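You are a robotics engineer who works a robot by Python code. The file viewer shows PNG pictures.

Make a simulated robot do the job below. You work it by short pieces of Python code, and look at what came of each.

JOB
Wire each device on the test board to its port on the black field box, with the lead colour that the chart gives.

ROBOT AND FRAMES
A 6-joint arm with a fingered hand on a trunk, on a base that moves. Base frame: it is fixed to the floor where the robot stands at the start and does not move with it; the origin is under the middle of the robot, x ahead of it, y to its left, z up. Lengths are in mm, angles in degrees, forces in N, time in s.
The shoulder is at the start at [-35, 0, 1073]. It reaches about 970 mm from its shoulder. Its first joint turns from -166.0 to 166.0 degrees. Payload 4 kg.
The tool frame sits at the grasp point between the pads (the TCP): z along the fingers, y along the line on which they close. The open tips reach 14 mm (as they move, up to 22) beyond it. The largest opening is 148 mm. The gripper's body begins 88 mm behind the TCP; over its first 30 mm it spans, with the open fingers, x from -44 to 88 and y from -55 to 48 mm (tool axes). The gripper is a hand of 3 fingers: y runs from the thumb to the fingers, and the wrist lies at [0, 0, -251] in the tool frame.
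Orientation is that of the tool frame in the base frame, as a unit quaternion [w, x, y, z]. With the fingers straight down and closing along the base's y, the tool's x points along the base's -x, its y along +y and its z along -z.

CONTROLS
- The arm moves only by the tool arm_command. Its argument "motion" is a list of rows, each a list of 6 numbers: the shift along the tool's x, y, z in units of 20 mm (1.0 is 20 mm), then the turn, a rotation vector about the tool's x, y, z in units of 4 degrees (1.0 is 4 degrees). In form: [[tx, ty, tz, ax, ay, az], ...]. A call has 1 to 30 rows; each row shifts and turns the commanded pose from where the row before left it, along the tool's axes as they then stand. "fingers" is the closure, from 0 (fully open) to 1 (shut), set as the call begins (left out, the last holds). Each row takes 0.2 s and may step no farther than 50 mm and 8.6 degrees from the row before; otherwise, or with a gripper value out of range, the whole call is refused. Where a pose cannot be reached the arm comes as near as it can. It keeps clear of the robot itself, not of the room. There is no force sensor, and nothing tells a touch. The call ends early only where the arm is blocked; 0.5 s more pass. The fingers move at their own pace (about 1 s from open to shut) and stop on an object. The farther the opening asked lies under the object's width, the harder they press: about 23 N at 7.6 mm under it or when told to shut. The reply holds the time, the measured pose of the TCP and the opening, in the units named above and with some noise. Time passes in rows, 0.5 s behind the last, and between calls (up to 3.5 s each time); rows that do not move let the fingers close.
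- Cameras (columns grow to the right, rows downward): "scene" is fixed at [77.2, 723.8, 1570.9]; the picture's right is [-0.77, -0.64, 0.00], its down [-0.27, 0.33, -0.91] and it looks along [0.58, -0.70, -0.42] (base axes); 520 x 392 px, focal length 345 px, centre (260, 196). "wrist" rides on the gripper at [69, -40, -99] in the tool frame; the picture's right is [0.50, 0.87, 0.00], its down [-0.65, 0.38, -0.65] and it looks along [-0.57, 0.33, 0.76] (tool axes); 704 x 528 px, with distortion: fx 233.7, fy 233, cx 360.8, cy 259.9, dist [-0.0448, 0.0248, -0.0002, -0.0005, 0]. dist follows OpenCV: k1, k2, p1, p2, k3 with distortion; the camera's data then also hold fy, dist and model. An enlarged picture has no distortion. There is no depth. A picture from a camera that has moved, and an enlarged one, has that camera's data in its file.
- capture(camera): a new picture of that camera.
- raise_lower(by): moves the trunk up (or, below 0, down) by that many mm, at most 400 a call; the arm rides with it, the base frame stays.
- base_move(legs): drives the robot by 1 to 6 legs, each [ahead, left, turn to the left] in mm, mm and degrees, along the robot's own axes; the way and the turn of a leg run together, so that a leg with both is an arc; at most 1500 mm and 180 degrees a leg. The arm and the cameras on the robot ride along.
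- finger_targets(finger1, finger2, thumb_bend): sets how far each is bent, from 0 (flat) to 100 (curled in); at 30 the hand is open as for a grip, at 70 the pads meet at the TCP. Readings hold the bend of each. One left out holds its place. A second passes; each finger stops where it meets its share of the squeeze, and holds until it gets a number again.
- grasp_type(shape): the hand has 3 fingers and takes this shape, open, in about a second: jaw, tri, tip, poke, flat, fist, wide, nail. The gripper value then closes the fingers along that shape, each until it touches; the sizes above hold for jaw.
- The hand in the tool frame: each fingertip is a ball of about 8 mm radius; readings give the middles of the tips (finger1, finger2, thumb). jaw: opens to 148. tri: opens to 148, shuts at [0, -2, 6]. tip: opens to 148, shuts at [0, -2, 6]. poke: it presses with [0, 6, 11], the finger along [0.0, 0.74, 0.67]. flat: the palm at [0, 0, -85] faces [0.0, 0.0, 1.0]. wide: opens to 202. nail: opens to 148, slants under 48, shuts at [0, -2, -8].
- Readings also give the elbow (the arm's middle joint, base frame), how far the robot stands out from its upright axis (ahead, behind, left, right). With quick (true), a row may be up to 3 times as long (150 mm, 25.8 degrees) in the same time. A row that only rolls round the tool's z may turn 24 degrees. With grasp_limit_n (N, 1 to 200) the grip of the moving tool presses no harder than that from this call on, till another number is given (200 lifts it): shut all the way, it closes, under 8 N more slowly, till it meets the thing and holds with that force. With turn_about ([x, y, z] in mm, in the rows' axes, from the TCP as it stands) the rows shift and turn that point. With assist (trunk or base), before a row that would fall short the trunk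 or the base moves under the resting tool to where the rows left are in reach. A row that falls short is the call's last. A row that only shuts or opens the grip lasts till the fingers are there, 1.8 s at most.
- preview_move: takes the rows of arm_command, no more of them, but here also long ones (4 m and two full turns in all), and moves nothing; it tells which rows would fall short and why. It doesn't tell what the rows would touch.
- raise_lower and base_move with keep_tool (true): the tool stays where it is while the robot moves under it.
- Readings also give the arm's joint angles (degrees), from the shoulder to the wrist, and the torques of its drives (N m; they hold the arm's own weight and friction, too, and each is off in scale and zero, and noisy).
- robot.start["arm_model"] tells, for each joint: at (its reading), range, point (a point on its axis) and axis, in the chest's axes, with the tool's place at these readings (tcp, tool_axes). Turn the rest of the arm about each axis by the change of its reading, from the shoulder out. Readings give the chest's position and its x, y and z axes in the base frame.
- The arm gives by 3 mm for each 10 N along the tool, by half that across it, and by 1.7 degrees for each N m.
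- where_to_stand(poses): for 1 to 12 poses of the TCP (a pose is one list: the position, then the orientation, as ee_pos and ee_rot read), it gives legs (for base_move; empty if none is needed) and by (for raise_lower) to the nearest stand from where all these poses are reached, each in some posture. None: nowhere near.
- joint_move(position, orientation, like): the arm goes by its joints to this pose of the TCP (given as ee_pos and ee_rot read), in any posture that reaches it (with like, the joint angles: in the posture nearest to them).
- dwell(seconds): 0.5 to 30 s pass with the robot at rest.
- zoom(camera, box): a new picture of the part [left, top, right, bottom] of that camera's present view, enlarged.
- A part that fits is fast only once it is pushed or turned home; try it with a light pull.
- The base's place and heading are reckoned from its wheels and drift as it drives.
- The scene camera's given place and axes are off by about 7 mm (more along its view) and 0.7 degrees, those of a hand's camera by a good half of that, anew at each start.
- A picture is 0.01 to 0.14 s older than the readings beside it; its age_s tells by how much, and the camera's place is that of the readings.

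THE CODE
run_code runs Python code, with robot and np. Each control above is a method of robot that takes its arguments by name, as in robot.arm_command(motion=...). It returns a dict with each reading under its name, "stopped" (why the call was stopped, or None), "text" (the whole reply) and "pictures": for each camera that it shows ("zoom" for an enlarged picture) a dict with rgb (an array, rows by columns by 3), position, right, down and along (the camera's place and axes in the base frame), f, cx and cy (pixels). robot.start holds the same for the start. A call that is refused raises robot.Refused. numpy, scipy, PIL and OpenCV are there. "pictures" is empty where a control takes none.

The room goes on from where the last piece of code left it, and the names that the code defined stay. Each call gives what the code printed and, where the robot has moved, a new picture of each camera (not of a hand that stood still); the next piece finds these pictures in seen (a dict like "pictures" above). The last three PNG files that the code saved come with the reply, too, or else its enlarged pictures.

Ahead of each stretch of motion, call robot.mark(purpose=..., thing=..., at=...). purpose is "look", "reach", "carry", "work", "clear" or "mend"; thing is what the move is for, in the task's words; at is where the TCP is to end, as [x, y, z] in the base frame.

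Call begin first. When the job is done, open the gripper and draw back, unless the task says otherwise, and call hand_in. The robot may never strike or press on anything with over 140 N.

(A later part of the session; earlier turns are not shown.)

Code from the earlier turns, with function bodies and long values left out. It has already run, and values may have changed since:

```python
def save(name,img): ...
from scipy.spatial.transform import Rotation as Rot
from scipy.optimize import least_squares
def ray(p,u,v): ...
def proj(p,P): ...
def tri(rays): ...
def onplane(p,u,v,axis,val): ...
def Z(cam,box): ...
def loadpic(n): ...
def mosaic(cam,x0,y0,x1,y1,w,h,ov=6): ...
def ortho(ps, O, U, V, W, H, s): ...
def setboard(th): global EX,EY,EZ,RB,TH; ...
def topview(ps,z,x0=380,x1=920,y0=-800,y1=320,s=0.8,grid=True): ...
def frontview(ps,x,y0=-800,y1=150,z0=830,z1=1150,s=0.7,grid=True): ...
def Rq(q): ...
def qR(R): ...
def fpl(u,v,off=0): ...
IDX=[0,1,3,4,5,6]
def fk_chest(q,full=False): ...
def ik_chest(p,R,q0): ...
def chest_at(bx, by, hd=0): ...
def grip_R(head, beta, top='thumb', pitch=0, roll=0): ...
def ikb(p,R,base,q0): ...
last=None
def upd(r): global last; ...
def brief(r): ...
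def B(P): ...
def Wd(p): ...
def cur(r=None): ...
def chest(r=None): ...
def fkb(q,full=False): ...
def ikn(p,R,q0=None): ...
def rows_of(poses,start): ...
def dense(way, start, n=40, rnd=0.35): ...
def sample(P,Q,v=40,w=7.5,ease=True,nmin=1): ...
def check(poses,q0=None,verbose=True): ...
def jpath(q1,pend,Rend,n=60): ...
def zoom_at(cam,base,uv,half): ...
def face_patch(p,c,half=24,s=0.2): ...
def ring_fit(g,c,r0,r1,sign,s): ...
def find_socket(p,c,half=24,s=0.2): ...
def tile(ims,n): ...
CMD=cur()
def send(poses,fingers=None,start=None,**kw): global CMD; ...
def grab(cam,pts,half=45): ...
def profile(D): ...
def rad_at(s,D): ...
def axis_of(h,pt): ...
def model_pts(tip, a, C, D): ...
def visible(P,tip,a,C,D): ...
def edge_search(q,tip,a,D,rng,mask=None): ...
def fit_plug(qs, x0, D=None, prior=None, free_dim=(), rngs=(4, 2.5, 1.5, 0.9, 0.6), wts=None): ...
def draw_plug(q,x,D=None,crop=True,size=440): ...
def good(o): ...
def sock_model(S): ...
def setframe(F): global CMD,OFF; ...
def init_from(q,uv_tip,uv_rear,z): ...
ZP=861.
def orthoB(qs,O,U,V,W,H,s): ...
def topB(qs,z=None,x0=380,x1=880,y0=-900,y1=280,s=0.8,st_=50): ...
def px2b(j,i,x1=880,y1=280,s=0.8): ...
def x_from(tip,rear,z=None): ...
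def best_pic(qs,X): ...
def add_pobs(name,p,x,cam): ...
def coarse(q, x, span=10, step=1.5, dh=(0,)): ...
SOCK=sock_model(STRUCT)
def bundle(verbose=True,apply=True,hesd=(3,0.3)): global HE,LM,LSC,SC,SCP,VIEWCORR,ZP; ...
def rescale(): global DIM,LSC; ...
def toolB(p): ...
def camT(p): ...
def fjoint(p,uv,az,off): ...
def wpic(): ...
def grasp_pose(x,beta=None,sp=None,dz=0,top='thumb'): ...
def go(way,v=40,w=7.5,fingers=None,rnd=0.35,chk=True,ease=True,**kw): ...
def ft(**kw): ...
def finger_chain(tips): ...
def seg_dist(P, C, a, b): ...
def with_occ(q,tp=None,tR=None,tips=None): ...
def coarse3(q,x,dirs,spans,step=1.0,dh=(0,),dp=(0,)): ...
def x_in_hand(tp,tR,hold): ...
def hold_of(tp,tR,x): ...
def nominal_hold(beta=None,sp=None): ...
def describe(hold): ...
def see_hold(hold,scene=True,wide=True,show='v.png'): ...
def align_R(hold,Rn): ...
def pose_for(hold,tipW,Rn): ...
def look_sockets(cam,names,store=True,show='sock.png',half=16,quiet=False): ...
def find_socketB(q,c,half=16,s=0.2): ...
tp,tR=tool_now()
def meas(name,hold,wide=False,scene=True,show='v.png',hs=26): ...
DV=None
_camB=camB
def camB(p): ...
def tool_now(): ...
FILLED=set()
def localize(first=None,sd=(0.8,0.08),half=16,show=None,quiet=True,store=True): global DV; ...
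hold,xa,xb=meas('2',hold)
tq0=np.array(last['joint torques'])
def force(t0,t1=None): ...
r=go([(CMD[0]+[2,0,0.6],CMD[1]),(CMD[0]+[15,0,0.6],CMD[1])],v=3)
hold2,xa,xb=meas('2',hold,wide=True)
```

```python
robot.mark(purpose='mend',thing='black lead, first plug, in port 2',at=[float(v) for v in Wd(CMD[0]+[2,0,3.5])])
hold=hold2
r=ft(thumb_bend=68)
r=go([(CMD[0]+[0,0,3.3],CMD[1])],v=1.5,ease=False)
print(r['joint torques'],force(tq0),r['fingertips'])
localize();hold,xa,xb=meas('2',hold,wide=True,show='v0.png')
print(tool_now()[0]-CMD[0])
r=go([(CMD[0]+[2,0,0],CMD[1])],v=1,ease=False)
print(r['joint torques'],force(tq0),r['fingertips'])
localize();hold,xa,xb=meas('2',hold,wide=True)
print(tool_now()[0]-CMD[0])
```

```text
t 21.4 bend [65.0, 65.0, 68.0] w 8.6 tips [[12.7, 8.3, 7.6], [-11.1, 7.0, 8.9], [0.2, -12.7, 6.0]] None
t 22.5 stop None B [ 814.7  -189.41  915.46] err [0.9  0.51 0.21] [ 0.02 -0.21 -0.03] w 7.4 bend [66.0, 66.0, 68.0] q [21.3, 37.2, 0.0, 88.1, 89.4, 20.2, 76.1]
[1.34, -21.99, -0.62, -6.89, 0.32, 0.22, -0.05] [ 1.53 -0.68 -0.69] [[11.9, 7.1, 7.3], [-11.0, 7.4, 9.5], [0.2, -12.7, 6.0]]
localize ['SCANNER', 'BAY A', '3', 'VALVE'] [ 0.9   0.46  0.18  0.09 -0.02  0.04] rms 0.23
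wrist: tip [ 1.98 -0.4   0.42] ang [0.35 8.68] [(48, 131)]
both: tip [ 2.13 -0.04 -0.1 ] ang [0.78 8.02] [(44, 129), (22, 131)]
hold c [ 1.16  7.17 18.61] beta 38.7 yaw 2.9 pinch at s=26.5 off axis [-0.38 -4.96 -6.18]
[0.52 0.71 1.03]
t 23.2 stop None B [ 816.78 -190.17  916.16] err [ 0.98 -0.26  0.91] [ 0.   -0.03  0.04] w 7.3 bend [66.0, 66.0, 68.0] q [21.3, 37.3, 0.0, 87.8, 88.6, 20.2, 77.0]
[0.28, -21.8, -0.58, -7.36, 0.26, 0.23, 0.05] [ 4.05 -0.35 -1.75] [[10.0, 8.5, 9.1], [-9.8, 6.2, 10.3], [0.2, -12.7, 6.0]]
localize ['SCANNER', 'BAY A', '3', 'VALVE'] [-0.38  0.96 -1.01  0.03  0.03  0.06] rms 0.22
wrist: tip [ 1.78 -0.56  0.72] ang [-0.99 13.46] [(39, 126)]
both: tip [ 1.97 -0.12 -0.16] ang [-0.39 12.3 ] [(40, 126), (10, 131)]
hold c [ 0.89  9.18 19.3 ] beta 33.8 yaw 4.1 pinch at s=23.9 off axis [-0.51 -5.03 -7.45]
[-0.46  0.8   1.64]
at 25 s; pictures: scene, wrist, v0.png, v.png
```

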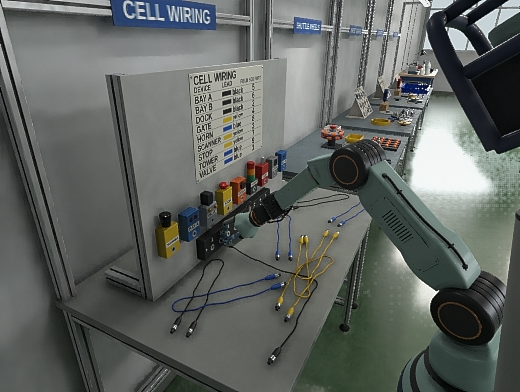

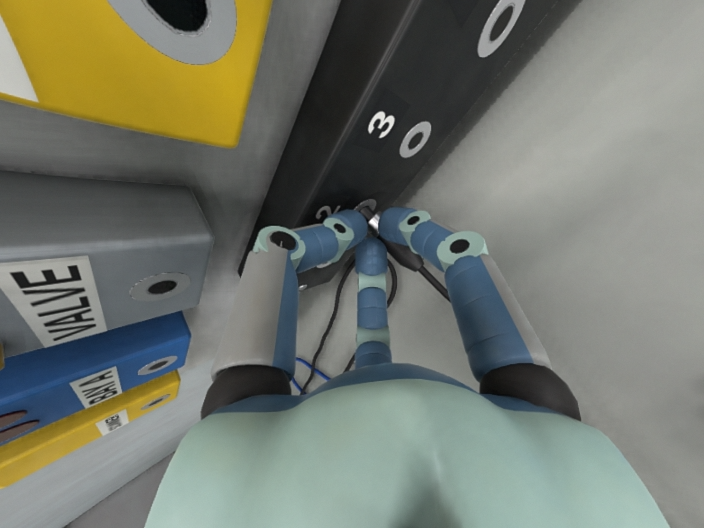

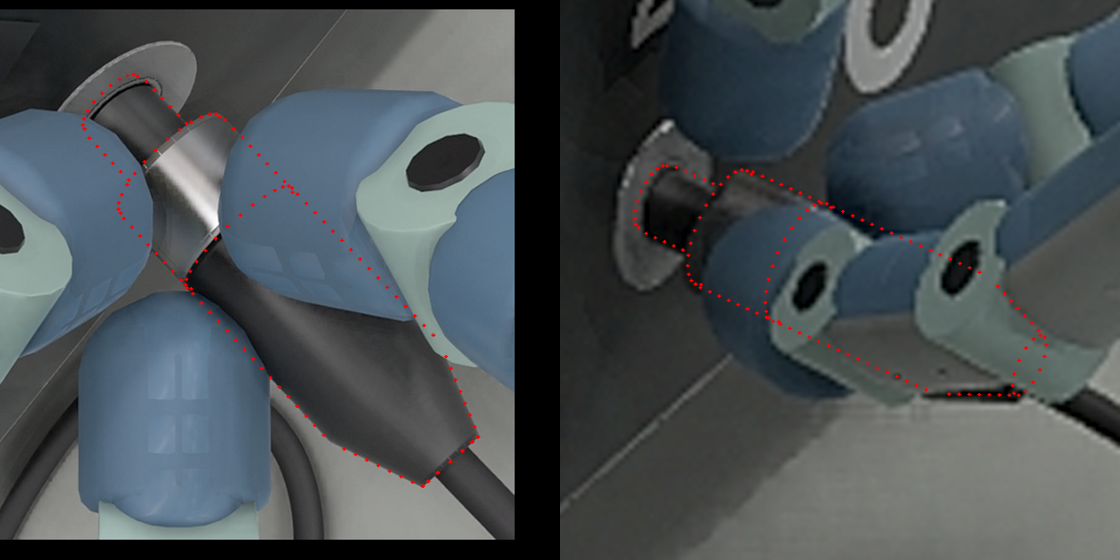

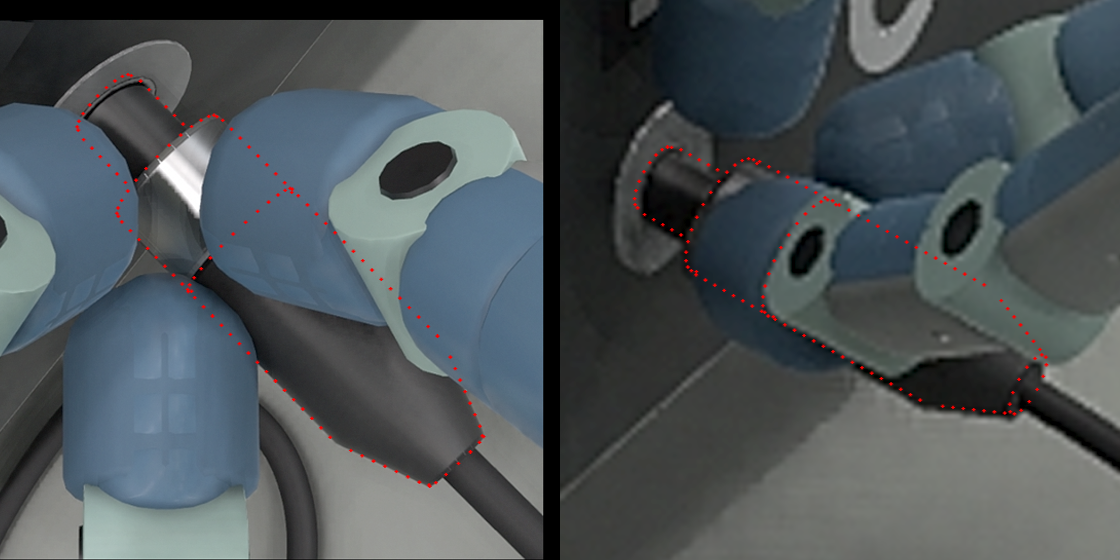

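```python
xplug=xb.copy()
r=ft(finger1=62,finger2=62)
print(r['joint torques'],force(tq0))
localize();tp,tR=tool_now();hold,xa,xb=meas('2',hold_of(tp,tR,xplug),wide=True,hs=34)
```

```text
t 26.3 bend [62.0, 62.0, 68.0] w 15.2 tips [[18.6, 10.5, 5.8], [-19.3, 11.3, 6.1], [0.2, -12.7, 6.0]] None
[1.03, -22.55, -0.54, -6.73, 0.23, 0.24, -0.01] [ 0.37 -0.29  0.05]
localize ['SCANNER', 'BAY A', '3', 'VALVE'] [ 0.49 -0.38  0.65  0.07 -0.01 -0.02] rms 0.19
wrist: tip [ 1.84  0.15 -0.47] ang [0.21 9.98] [(75, 126)]
both: tip [ 1.86 -0.12 -0.01] ang [-0.71 11.61] [(74, 126), (35, 131)]
hold c [ 0.57  9.68 18.09] beta 37.4 yaw 3.0 pinch at s=28.4 off axis [-0.49 -5.43 -7.07]
at 26 s; pictures: scene, wrist, v.png
```

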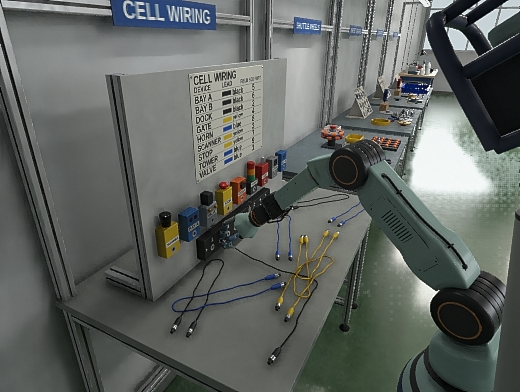

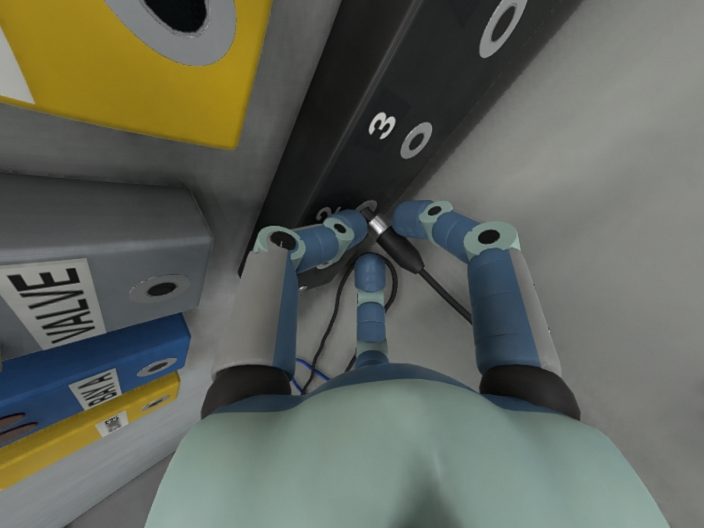

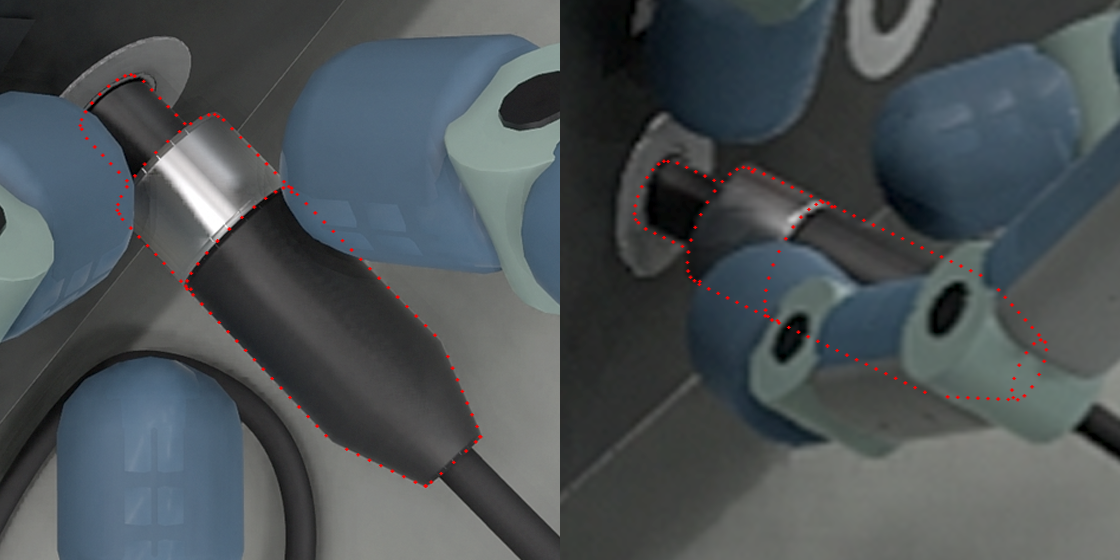

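```python
xplug=(xa+xb)/2;a=axis_of(*xplug[3:]);tipP=xplug[:3]+20*a
PINC=np.array([0,7.3,8.0])
Rn=grip_R(0,57)
up=np.cross(a,np.cross([0,0,1],a));up/=np.linalg.norm(up)
pin=tipP-40*a-1.8*up
err=tool_now()[0]-CMD[0];print('err',err)
pt=pin-Rn@PINC-np.array([0.2,0.7,1.2])
# thumb height over the plug's axis there, for r=12.7 and r=17.5
for rr in(12.7,15.5,17.5): print(rr,(pt+[0.2,.7,1.2]+Rn@np.array([0,-rr,6])-tipP)@up,-(pt+Rn@np.array([0,-rr,6])-tipP)@a)
r=ft(thumb_bend=65)
r=go([(CMD[0]+[-9,0,-3],CMD[1]@Rot.from_rotvec([0,0,0]).as_matrix()),(pt,Rn)],v=6,w=3)
localize();tp,tR=tool_now();hold,xa,xb=meas('2',hold_of(tp,tR,xplug),wide=True,hs=34)
```

```text
err [0.57 0.84 1.18]
12.7 14.020163895634198 28.019854042412287
15.5 16.04119787049435 26.08197426455323
17.5 17.484793566822994 24.697774423225226
t 27.2 bend [62.0, 62.0, 65.0] w 19.8 tips [[18.6, 10.5, 5.8], [-19.3, 11.3, 6.1], [-0.3, -17.4, 5.4]] None
t 28.7 stop None B [ 802.64 -189.3   901.26] err [1.67 0.51 0.48] [0.08 0.25 0.04] w 19.8 bend [62.0, 62.0, 65.0] q [21.5, 37.7, 0.0, 97.6, 133.5, 28.1, 33.8]
localize ['SCANNER', 'BAY A', '3', 'VALVE'] [ 0.2   0.23  1.02  0.07 -0.02  0.08] rms 0.24
wrist: tip [ 1.56 -0.86  0.81] ang [-1.89 13.24] [(76, 129)]
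both: tip [ 1.84 -0.33 -0.29] ang [-0.91 11.27] [(74, 127), (65, 131)]
hold c [ 0.78 -7.18 20.44] beta 43.6 yaw 1.9 pinch at s=43.1 off axis [-0.35  1.34  1.43]
at 29 s; pictures: scene, wrist, v.png
```

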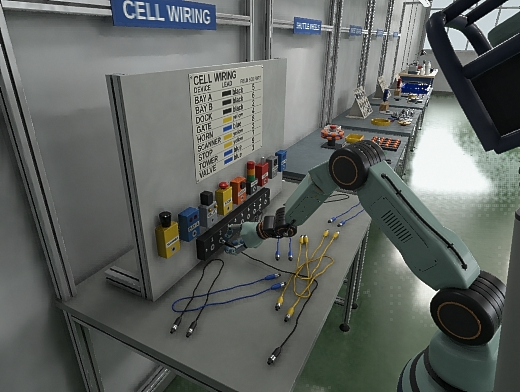

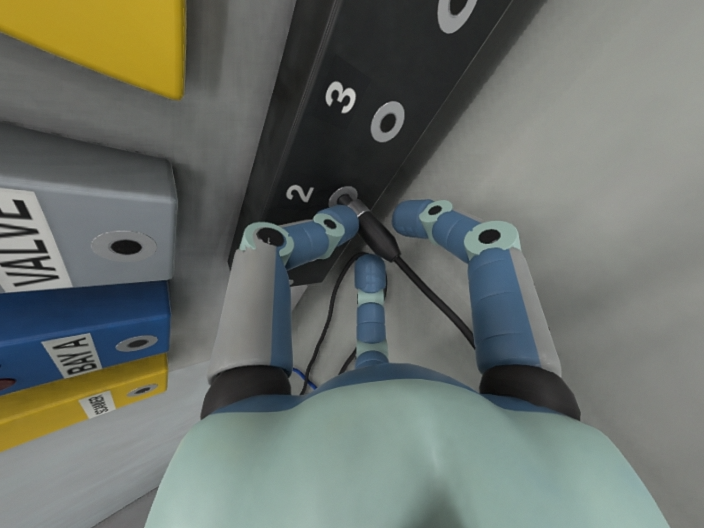

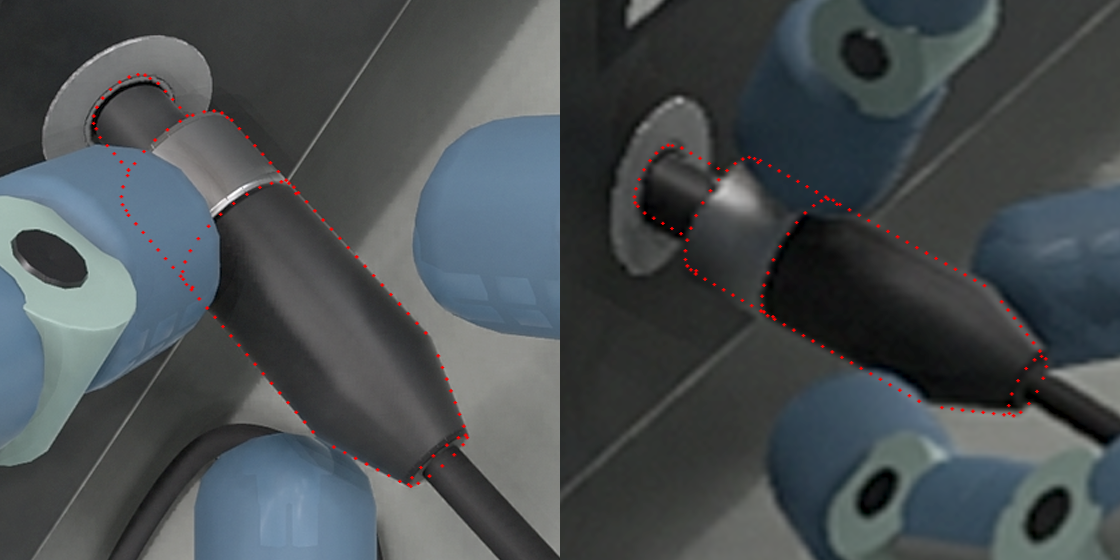

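```python
r=go([(CMD[0]+[0,0,-1.0],CMD[1])],v=2,ease=False)
r=ft(finger1=78,finger2=78)
tq1=np.array(r['joint torques']);print(tq1)
localize();tp,tR=tool_now();hold,xa,xb=meas('2',hold,wide=True,hs=30,show='v0.png')
xplug=(xa+xb)/2;a=axis_of(*xplug[3:]);tipP=xplug[:3]+20*a
dR=align_R((None,a),np.eye(3));print(np.degrees(Rot.from_matrix(dR).as_rotvec()))
piv=np.array([841.5,SOCK['2'][1],901])
way=[]
for f in(0.25,0.5,0.75,1):
    d=Rot.from_rotvec(Rot.from_matrix(dR).as_rotvec()*f).as_matrix();way.append((piv+d@(CMD[0]-piv),d@CMD[1]))
r=go(way,v=2,w=2,rnd=0,ease=False)
print(r['joint torques'],force(tq0),r['fingertips'])
localize();hold,xa,xb=meas('2',hold,wide=True,hs=30)
print(tool_now()[0]-CMD[0])
```

```text
t 29.2 stop None B [ 801.63 -188.77  898.96] err [ 0.66  1.04 -0.82] [0.14 0.24 0.26] w 19.8 bend [62.0, 62.0, 65.0] q [21.5, 37.8, 0.0, 97.6, 133.5, 28.2, 33.8]
t 30.3 bend [69.0, 68.0, 65.0] w 10.2 tips [[13.0, 5.0, 3.4], [-13.1, 5.5, 3.2], [-0.3, -17.4, 5.4]] None
[  0.46 -22.26  -0.57  -6.38   0.29   1.1   -0.04]
localize ['SCANNER', 'BAY A', '3', 'VALVE'] [-0.11  0.57 -0.45  0.07  0.01 -0.02] rms 0.12
wrist: tip [ 1.48 -0.57  0.44] ang [-1.33  5.59] [(59, 127)]
both: tip [ 1.86 -0.23 -0.22] ang [-1.12  5.06] [(59, 127), (66, 131)]
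hold c [  0.64 -10.31  18.78] beta 51.2 yaw 1.5 pinch at s=41.8 off axis [-0.12  1.9   1.53]
[0.   5.33 1.22]
t 31.4 stop None B [ 801.58 -191.32  902.16] err [ 0.53 -0.64 -1.39] [-0.   -0.11  0.16] w 11.3 bend [68.0, 68.0, 64.0] q [21.7, 37.0, 0.0, 94.7, 118.0, 22.9, 48.4]
[0.86, -21.62, -0.57, -6.81, 0.19, 0.61, 0.05] [ 1.97  0.32 -0.93] [[13.0, 5.0, 3.4], [-13.1, 5.5, 3.2], [-0.1, -18.0, 5.0]]
localize ['SCANNER', 'BAY A', '3', 'VALVE'] [ 0.33  1.45  0.22  0.07 -0.01 -0.06] rms 0.20
wrist: tip [ 1.11 -0.37  0.16] ang [ 1.74 -0.39] [(60, 127)]
both: tip [ 1.8  -0.23 -0.23] ang [0.64 1.  ] [(59, 127), (64, 131)]
hold c [  0.71 -10.74  17.96] beta 52.3 yaw -0.4 pinch at s=41.4 off axis [-0.92  2.92  2.25]
[0.3  0.63 0.37]
at 32 s; pictures: scene, wrist, v0.png, v.png
```

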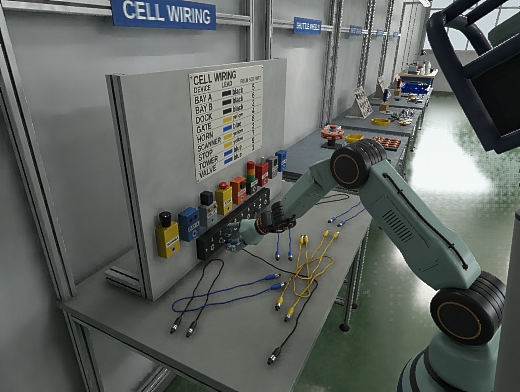

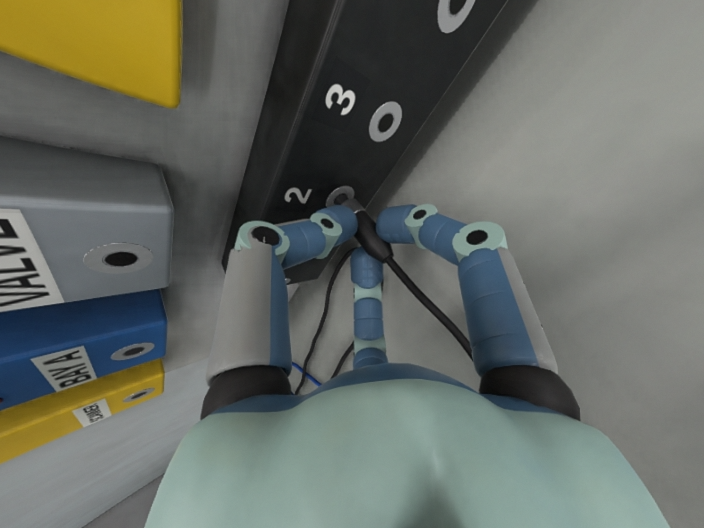

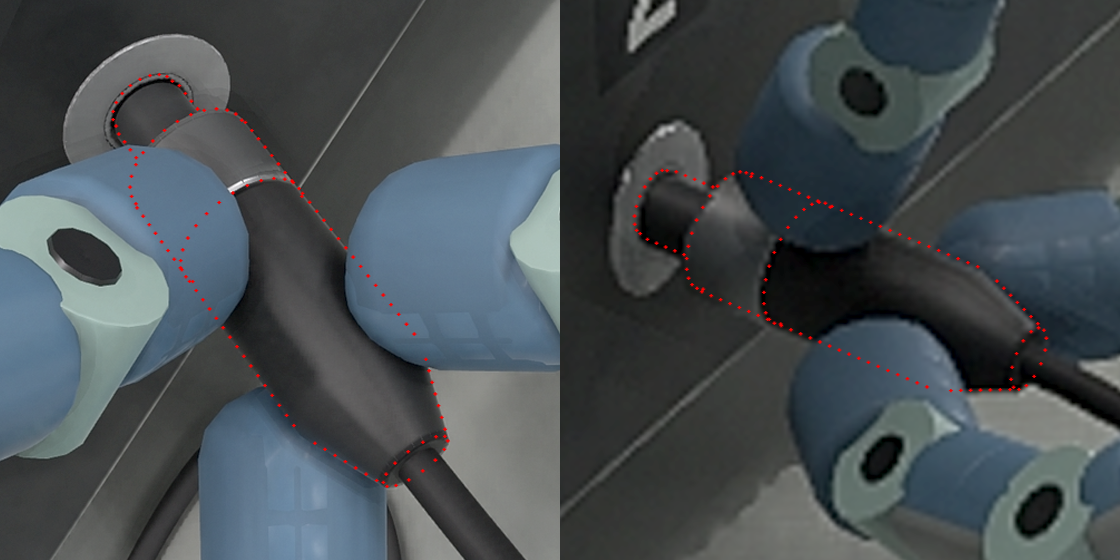

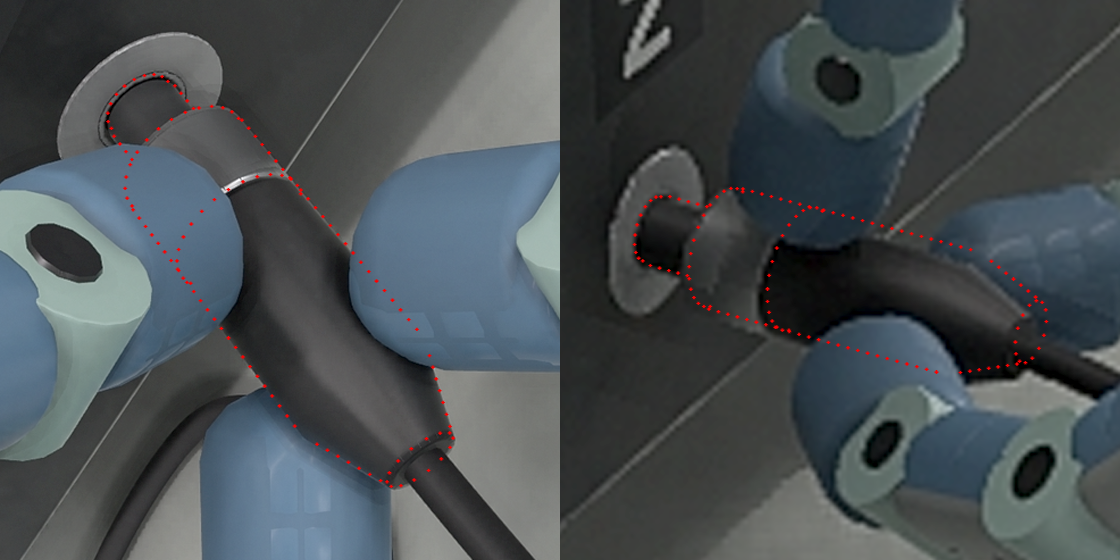

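```python
robot.mark(purpose='work',thing='black lead, first plug, into port 2',at=[float(v) for v in Wd(CMD[0]+[10,0,0])])
for i in range(2):
    r=go([(CMD[0]+[2.5,0,0],CMD[1])],v=1.3,ease=False)
    print(r['joint torques'],force(tq0),r['fingertips'])
    localize();hold,xa,xb=meas('2',hold,wide=True,hs=30,show=f'v{i}.png')
    print(tool_now()[0]-CMD[0])
```

```text
t 32.5 stop None B [ 802.27 -190.96  903.86] err [-1.27 -0.28  0.31] [-0.   -0.11  0.16] w 10.3 bend [68.0, 68.0, 66.0] q [21.6, 37.0, 0.0, 94.4, 117.5, 22.7, 48.9]
[0.11, -22.35, -0.48, -7.26, 0.41, 0.99, -0.06] [ 3.04  1.07 -0.12] [[13.0, 5.0, 3.4], [-13.1, 5.5, 3.2], [-0.2, -16.6, 7.3]]
localize ['SCANNER', 'BAY A', '3', 'VALVE'] [ 0.16 -0.5  -0.74  0.1  -0.04  0.02] rms 0.44
wrist: tip [ 2.62 -0.77  0.91] ang [-1.38  2.66] [(53, 127)]
both: tip [ 2.47 -0.15 -0.2 ] ang [ 0.17 -0.01] [(54, 127), (60, 131)]
hold c [ 0.36 -9.74 19.37] beta 49.2 yaw 2.7 pinch at s=42.0 off axis [0.62 0.65 0.53]
[-1.15  0.95  1.74]
t 33.6 stop None B [ 804.85 -190.41  904.06] err [-1.19  0.27  0.51] [-0.08 -0.18  0.12] w 10.8 bend [68.0, 68.0, 66.0] q [21.5, 37.2, 0.0, 93.8, 116.8, 22.5, 49.7]
[-0.15, -22.38, -0.69, -8.36, 0.38, 1.12, 0.04] [ 6.06  0.71 -0.72] [[11.6, 5.3, 2.7], [-13.1, 5.5, 3.2], [-0.2, -16.6, 7.3]]
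localize ['SCANNER', 'BAY A', '3', 'VALVE'] [ 0.16 -1.17  0.17  0.06 -0.02 -0.01] rms 0.22
wrist: tip [ 3.77 -0.32  0.22] ang [ 1.3  -1.89] [(55, 127)]
both: tip [ 4.47 -0.08 -0.29] ang [ 0.25 -0.52] [(58, 127), (51, 131)]
hold c [ 0.95 -9.41 18.1 ] beta 53.8 yaw 0.1 pinch at s=41.0 off axis [-1.68  2.43  1.78]
[-1.33  1.08  2.08]
at 34 s; pictures: scene, wrist, v0.png, v1.png
```

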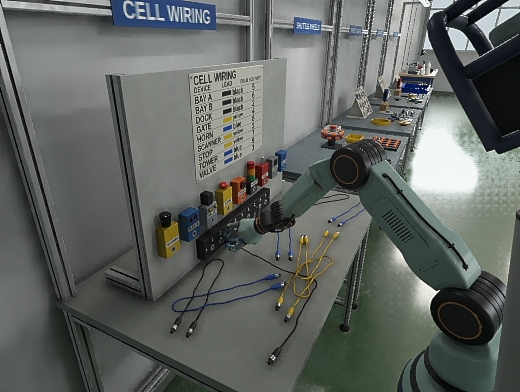

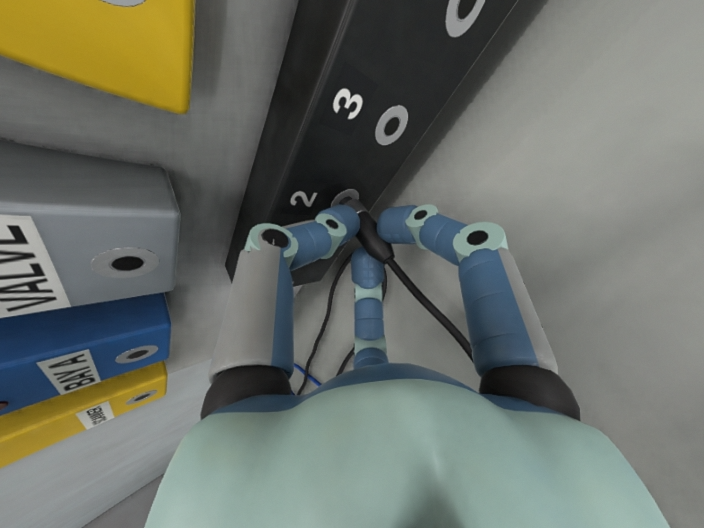

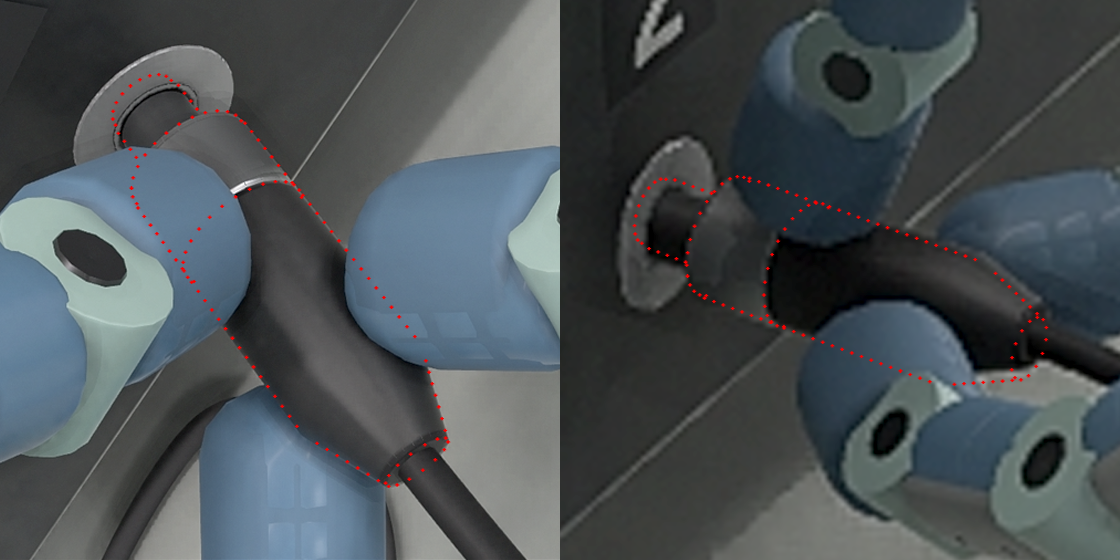

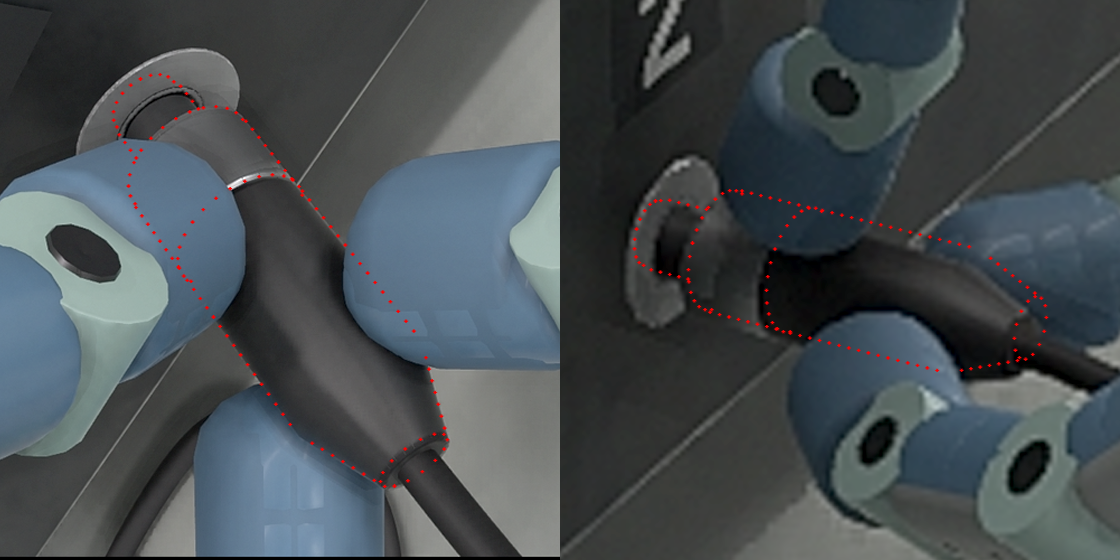

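```python
for i in range(2):
    r=go([(CMD[0]+[3.5,0,-0.2],CMD[1])],v=1.8,ease=False)
    print(r['joint torques'],force(tq0),r['fingertips'])
    localize();hold,xa,xb=meas('2',hold,wide=True,hs=30,show=f'v{i}.png')
    print(tool_now()[0]-CMD[0])
```

```text
t 34.5 stop None B [ 805.77 -191.33  904.36] err [-3.77 -0.65  1.01] [-0.   -0.11  0.16] w 10.6 bend [68.0, 68.0, 66.0] q [21.4, 37.5, 0.0, 93.4, 116.4, 22.3, 50.2]
[-0.88, -22.59, -0.64, -9.28, 0.54, 1.22, 0.01] [ 9.36  0.48 -1.47] [[13.3, 5.9, 2.9], [-12.1, 6.3, 3.1], [0.4, -15.3, 6.4]]
localize ['SCANNER', 'BAY A', '3', 'VALVE'] [ 0.21  0.48 -0.47  0.08 -0.02  0.05] rms 0.24
wrist: tip [ 4.54 -0.31  0.14] ang [ 1.68 -0.67] [(56, 127)]
both: tip [ 5.25 -0.15 -0.13] ang [0.44 1.23] [(48, 127), (55, 131)]
hold c [ 0.83 -9.08 17.63] beta 52.6 yaw -0.4 pinch at s=40.8 off axis [-0.36  2.51  1.92]
[-3.49  0.86  1.77]
t 35.5 stop None B [ 809.48 -190.3   903.76] err [-3.56  0.38  0.61] [-0.09  0.08  0.02] w 13.3 bend [68.0, 68.0, 63.0] q [21.3, 37.8, 0.0, 92.7, 115.4, 21.9, 51.3]
[-1.91, -24.9, -0.67, -11.27, 0.71, 1.82, 0.05] [11.91  1.13  0.95] [[11.1, 7.3, 2.5], [-12.2, 7.1, 3.1], [0.0, -18.7, 5.9]]
localize ['SCANNER', 'BAY A', '3', 'VALVE'] [ 0.49 -1.61  0.31  0.01 -0.04  0.01] rms 0.21
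wrist: tip [ 5.84 -0.2   0.01] ang [1.51 1.7 ] [(61, 127)]
both: tip [ 6.28 -0.17 -0.03] ang [0.43 3.41] [(52, 127), (53, 131)]
hold c [ 0.69 -8.59 16.58] beta 50.0 yaw -0.2 pinch at s=40.7 off axis [-1.31  2.48  2.07]
[-4.53  0.92  0.81]
at 36 s; pictures: scene, wrist, v0.png, v1.png
```

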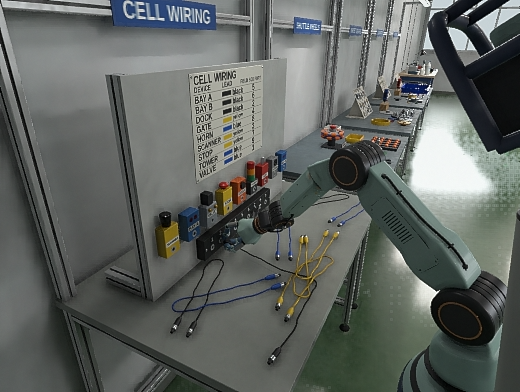

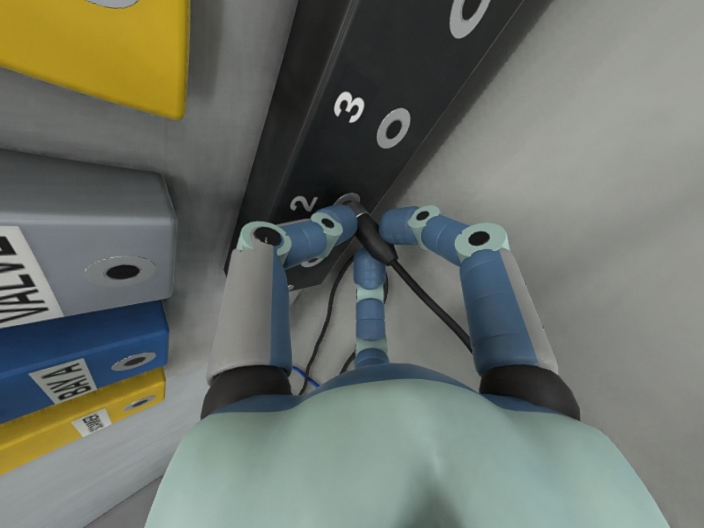

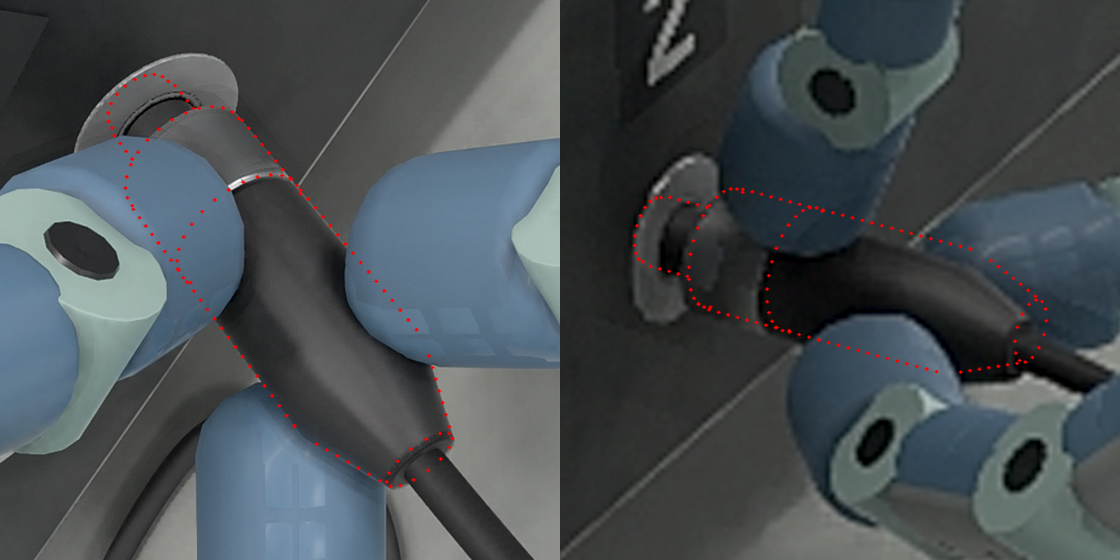

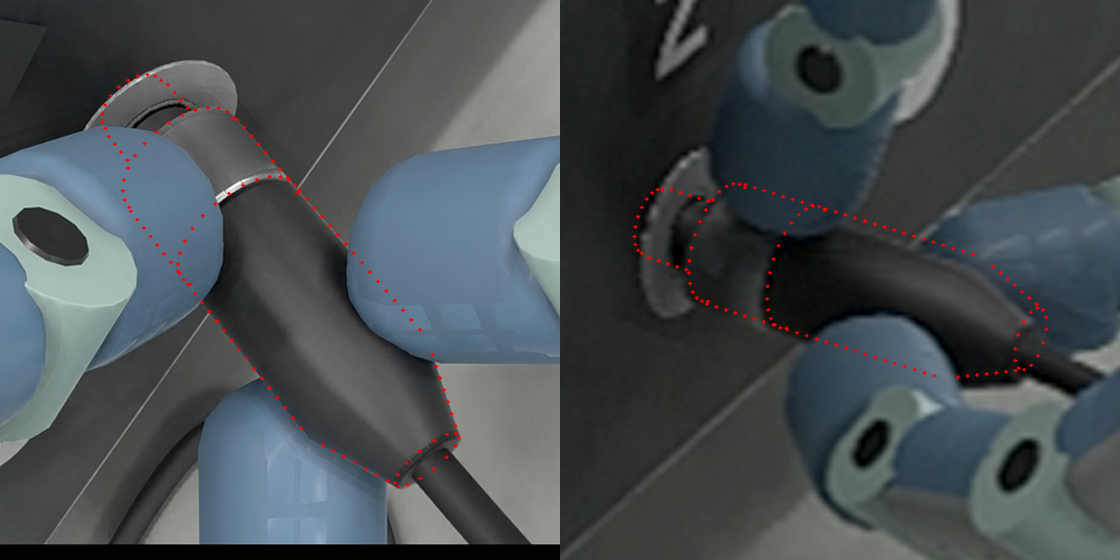

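```python
for i in range(1):
    r=go([(CMD[0]+[3.5,0,0.8],CMD[1])],v=1.8,ease=False)
    print(r['joint torques'],force(tq0),r['fingertips'])
    localize();hold,xa,xb=meas('2',hold,wide=True,hs=30,show=f'v{i}.png')
    print(tool_now()[0]-CMD[0])
```

```text
t 36.6 stop None B [ 812.43 -189.93  904.56] err [-4.11  0.75  0.61] [-0.02  0.07 -0.12] w 13.0 bend [68.0, 68.0, 64.0] q [21.1, 38.1, 0.0, 91.8, 114.4, 21.6, 52.6]
[-1.14, -23.95, -0.49, -10.95, 0.71, 1.58, -0.01] [12.17  0.28 -0.15] [[11.1, 7.3, 2.5], [-12.2, 7.1, 3.1], [-0.4, -17.9, 4.9]]
localize ['1', 'SCANNER', 'BAY A', '3', 'VALVE'] [-0.38 -0.49 -0.89  0.09  0.04 -0.06] rms 0.16
wrist: tip [ 9.56  0.14 -0.34] ang [ 1.87 -0.03] [(55, 127)]
both: tip [10.16 -0.07 -0.05] ang [0.34 2.31] [(45, 127), (43, 131)]
hold c [ 0.51 -7.76 16.83] beta 51.7 yaw -0.6 pinch at s=40.3 off axis [-1.28  2.41  1.89]
[-4.    0.98  1.07]
at 37 s; pictures: scene, wrist, v0.png
```

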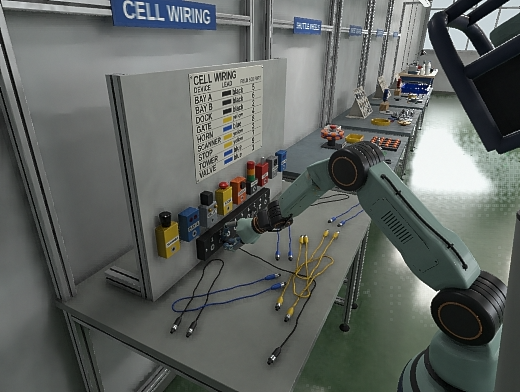

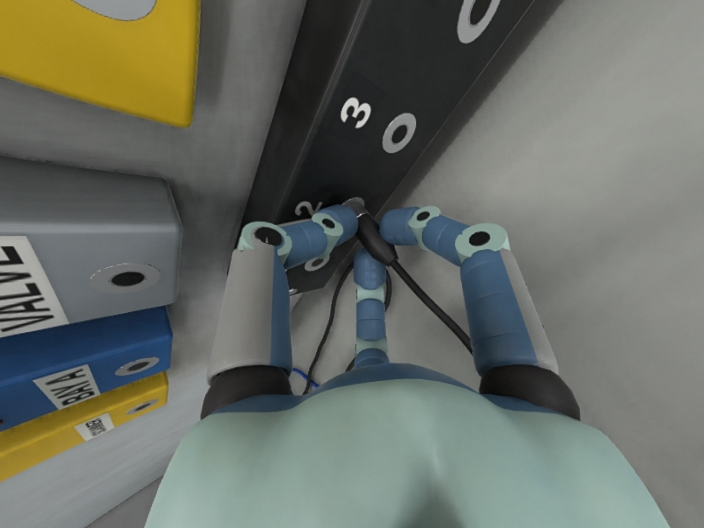

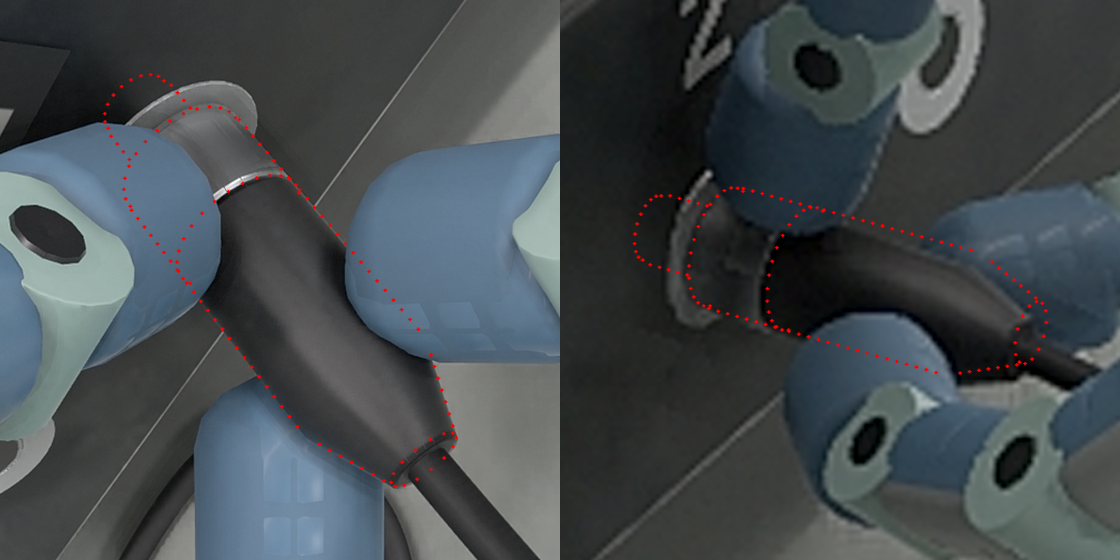

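```python
r=go([(CMD[0]+[-6.5,0,0.3],CMD[1])],v=3.3,ease=False)
print(r['joint torques'],force(tq0),r['fingertips'])
localize();hold,xa,xb=meas('2',hold,wide=True,hs=30)
print(tool_now()[0]-CMD[0])
```

```text
t 37.8 stop None B [ 811.87 -188.78  904.36] err [1.82 1.9  0.11] [ 0.14 -0.13  0.23] w 12.2 bend [68.0, 68.0, 64.0] q [21.2, 37.8, 0.0, 92.7, 115.9, 22.1, 50.9]
[0.4, -22.34, -0.49, -6.95, 0.23, 0.93, -0.02] [1.36 1.28 0.32] [[13.1, 6.0, 3.6], [-13.5, 5.4, 2.9], [-0.4, -17.9, 4.9]]
localize ['SCANNER', 'BAY A', '3', 'VALVE'] [ 0.54  0.86 -0.22  0.15  0.02 -0.05] rms 0.20
wrist: tip [ 9.51  0.08 -0.36] ang [ 1.65 -1.35] [(55, 127)]
both: tip [10.1  -0.25  0.12] ang [0.02 1.11] [(49, 127), (37, 131)]
hold c [ 1.06 -9.48 17.91] beta 53.3 yaw -0.3 pinch at s=40.8 off axis [-1.39  2.73  2.03]
[0.52 1.48 0.45]
at 38 s; pictures: scene, wrist, v.png
```

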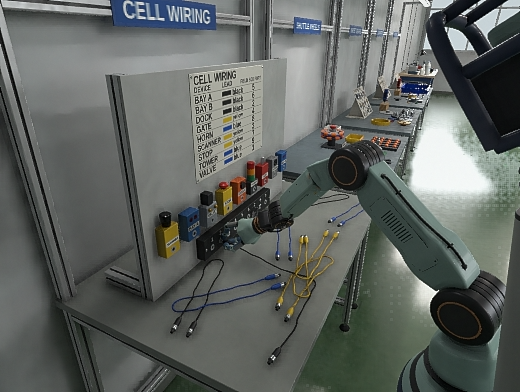

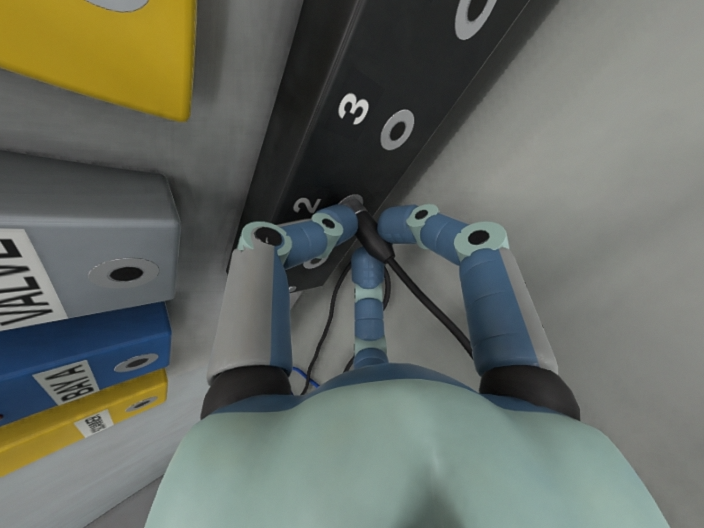

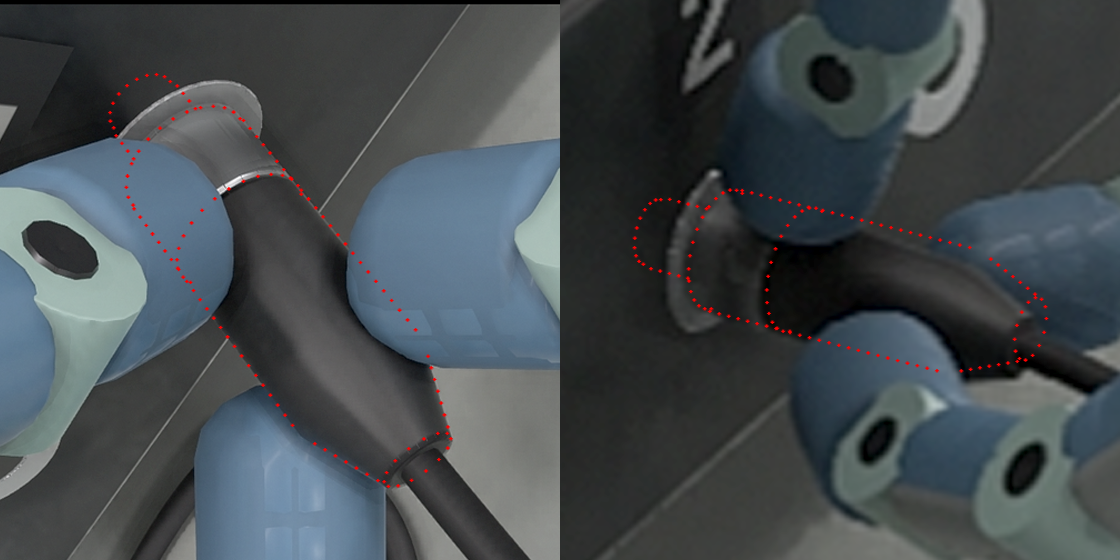

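```python
r=go([(CMD[0]+[-2.6,0,0],CMD[1])],v=3.3,ease=False)
print(r['joint torques'],force(tq0),r['fingertips'])
localize();hold,xa,xb=meas('2',hold,wide=False,hs=30)
print(tool_now()[0]-CMD[0])
def scene_top(x0=380,x1=880,y0=-900,y1=280,s=0.8,z=None,name='top.png'):
    base=robot.capture(camera='scene')['pictures']['scene'];base['cam']='scene';bq=camB(base)
    g=np.array([[x,y,ZP] for x in np.arange(x0,x1+1,25) for y in np.arange(y0,y1+1,25)]);uv=proj(bq,g)
    qs=[];cells=set()
    for u,v in uv:
        if 0<=u<520 and 0<=v<392: cells.add((int(u//74),int(v//55)))
    for i,j in sorted(cells):
        l=min(max(i*74-6,0),520-87);t=min(max(j*55-5,0),392-65)
        p=Z('scene',[l,t,l+87,t+65]);p['cam']='scene';qs.append(camB(p))
    im=topB(qs,z,x0,x1,y0,y1,s)
    if name: save(name,im)
    return qs,im
SQ,_=scene_top()
```

```text
t 38.4 stop None B [ 810.92 -189.8   903.86] err [ 3.48  0.88 -0.39] [-0.05 -0.29  0.24] w 11.3 bend [68.0, 69.0, 64.0] q [21.3, 37.7, 0.0, 93.0, 116.5, 22.2, 50.2]
[1.14, -21.87, -0.59, -5.32, 0.12, 0.53, -0.01] [-3.05  1.29  0.58] [[13.4, 5.3, 2.6], [-13.5, 5.4, 2.9], [-0.3, -17.6, 6.1]]
localize ['SCANNER', 'BAY A', '3', 'VALVE'] [ 0.37 -0.63 -0.38  0.05 -0.02 -0.02] rms 0.25
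wrist: tip [ 9.5  -0.02 -0.16] ang [ 1.45 -1.71] [(55, 125)]
both: tip [10.1  -0.21  0.07] ang [-0.02  0.51] [(50, 127), (39, 131)]
hold c [  1.08 -10.42  18.33] beta 53.7 yaw -0.1 pinch at s=41.9 off axis [-1.16  2.8   2.06]
[2.19 1.43 0.28]
at 39 s; pictures: scene, wrist, v.png, top.png
```

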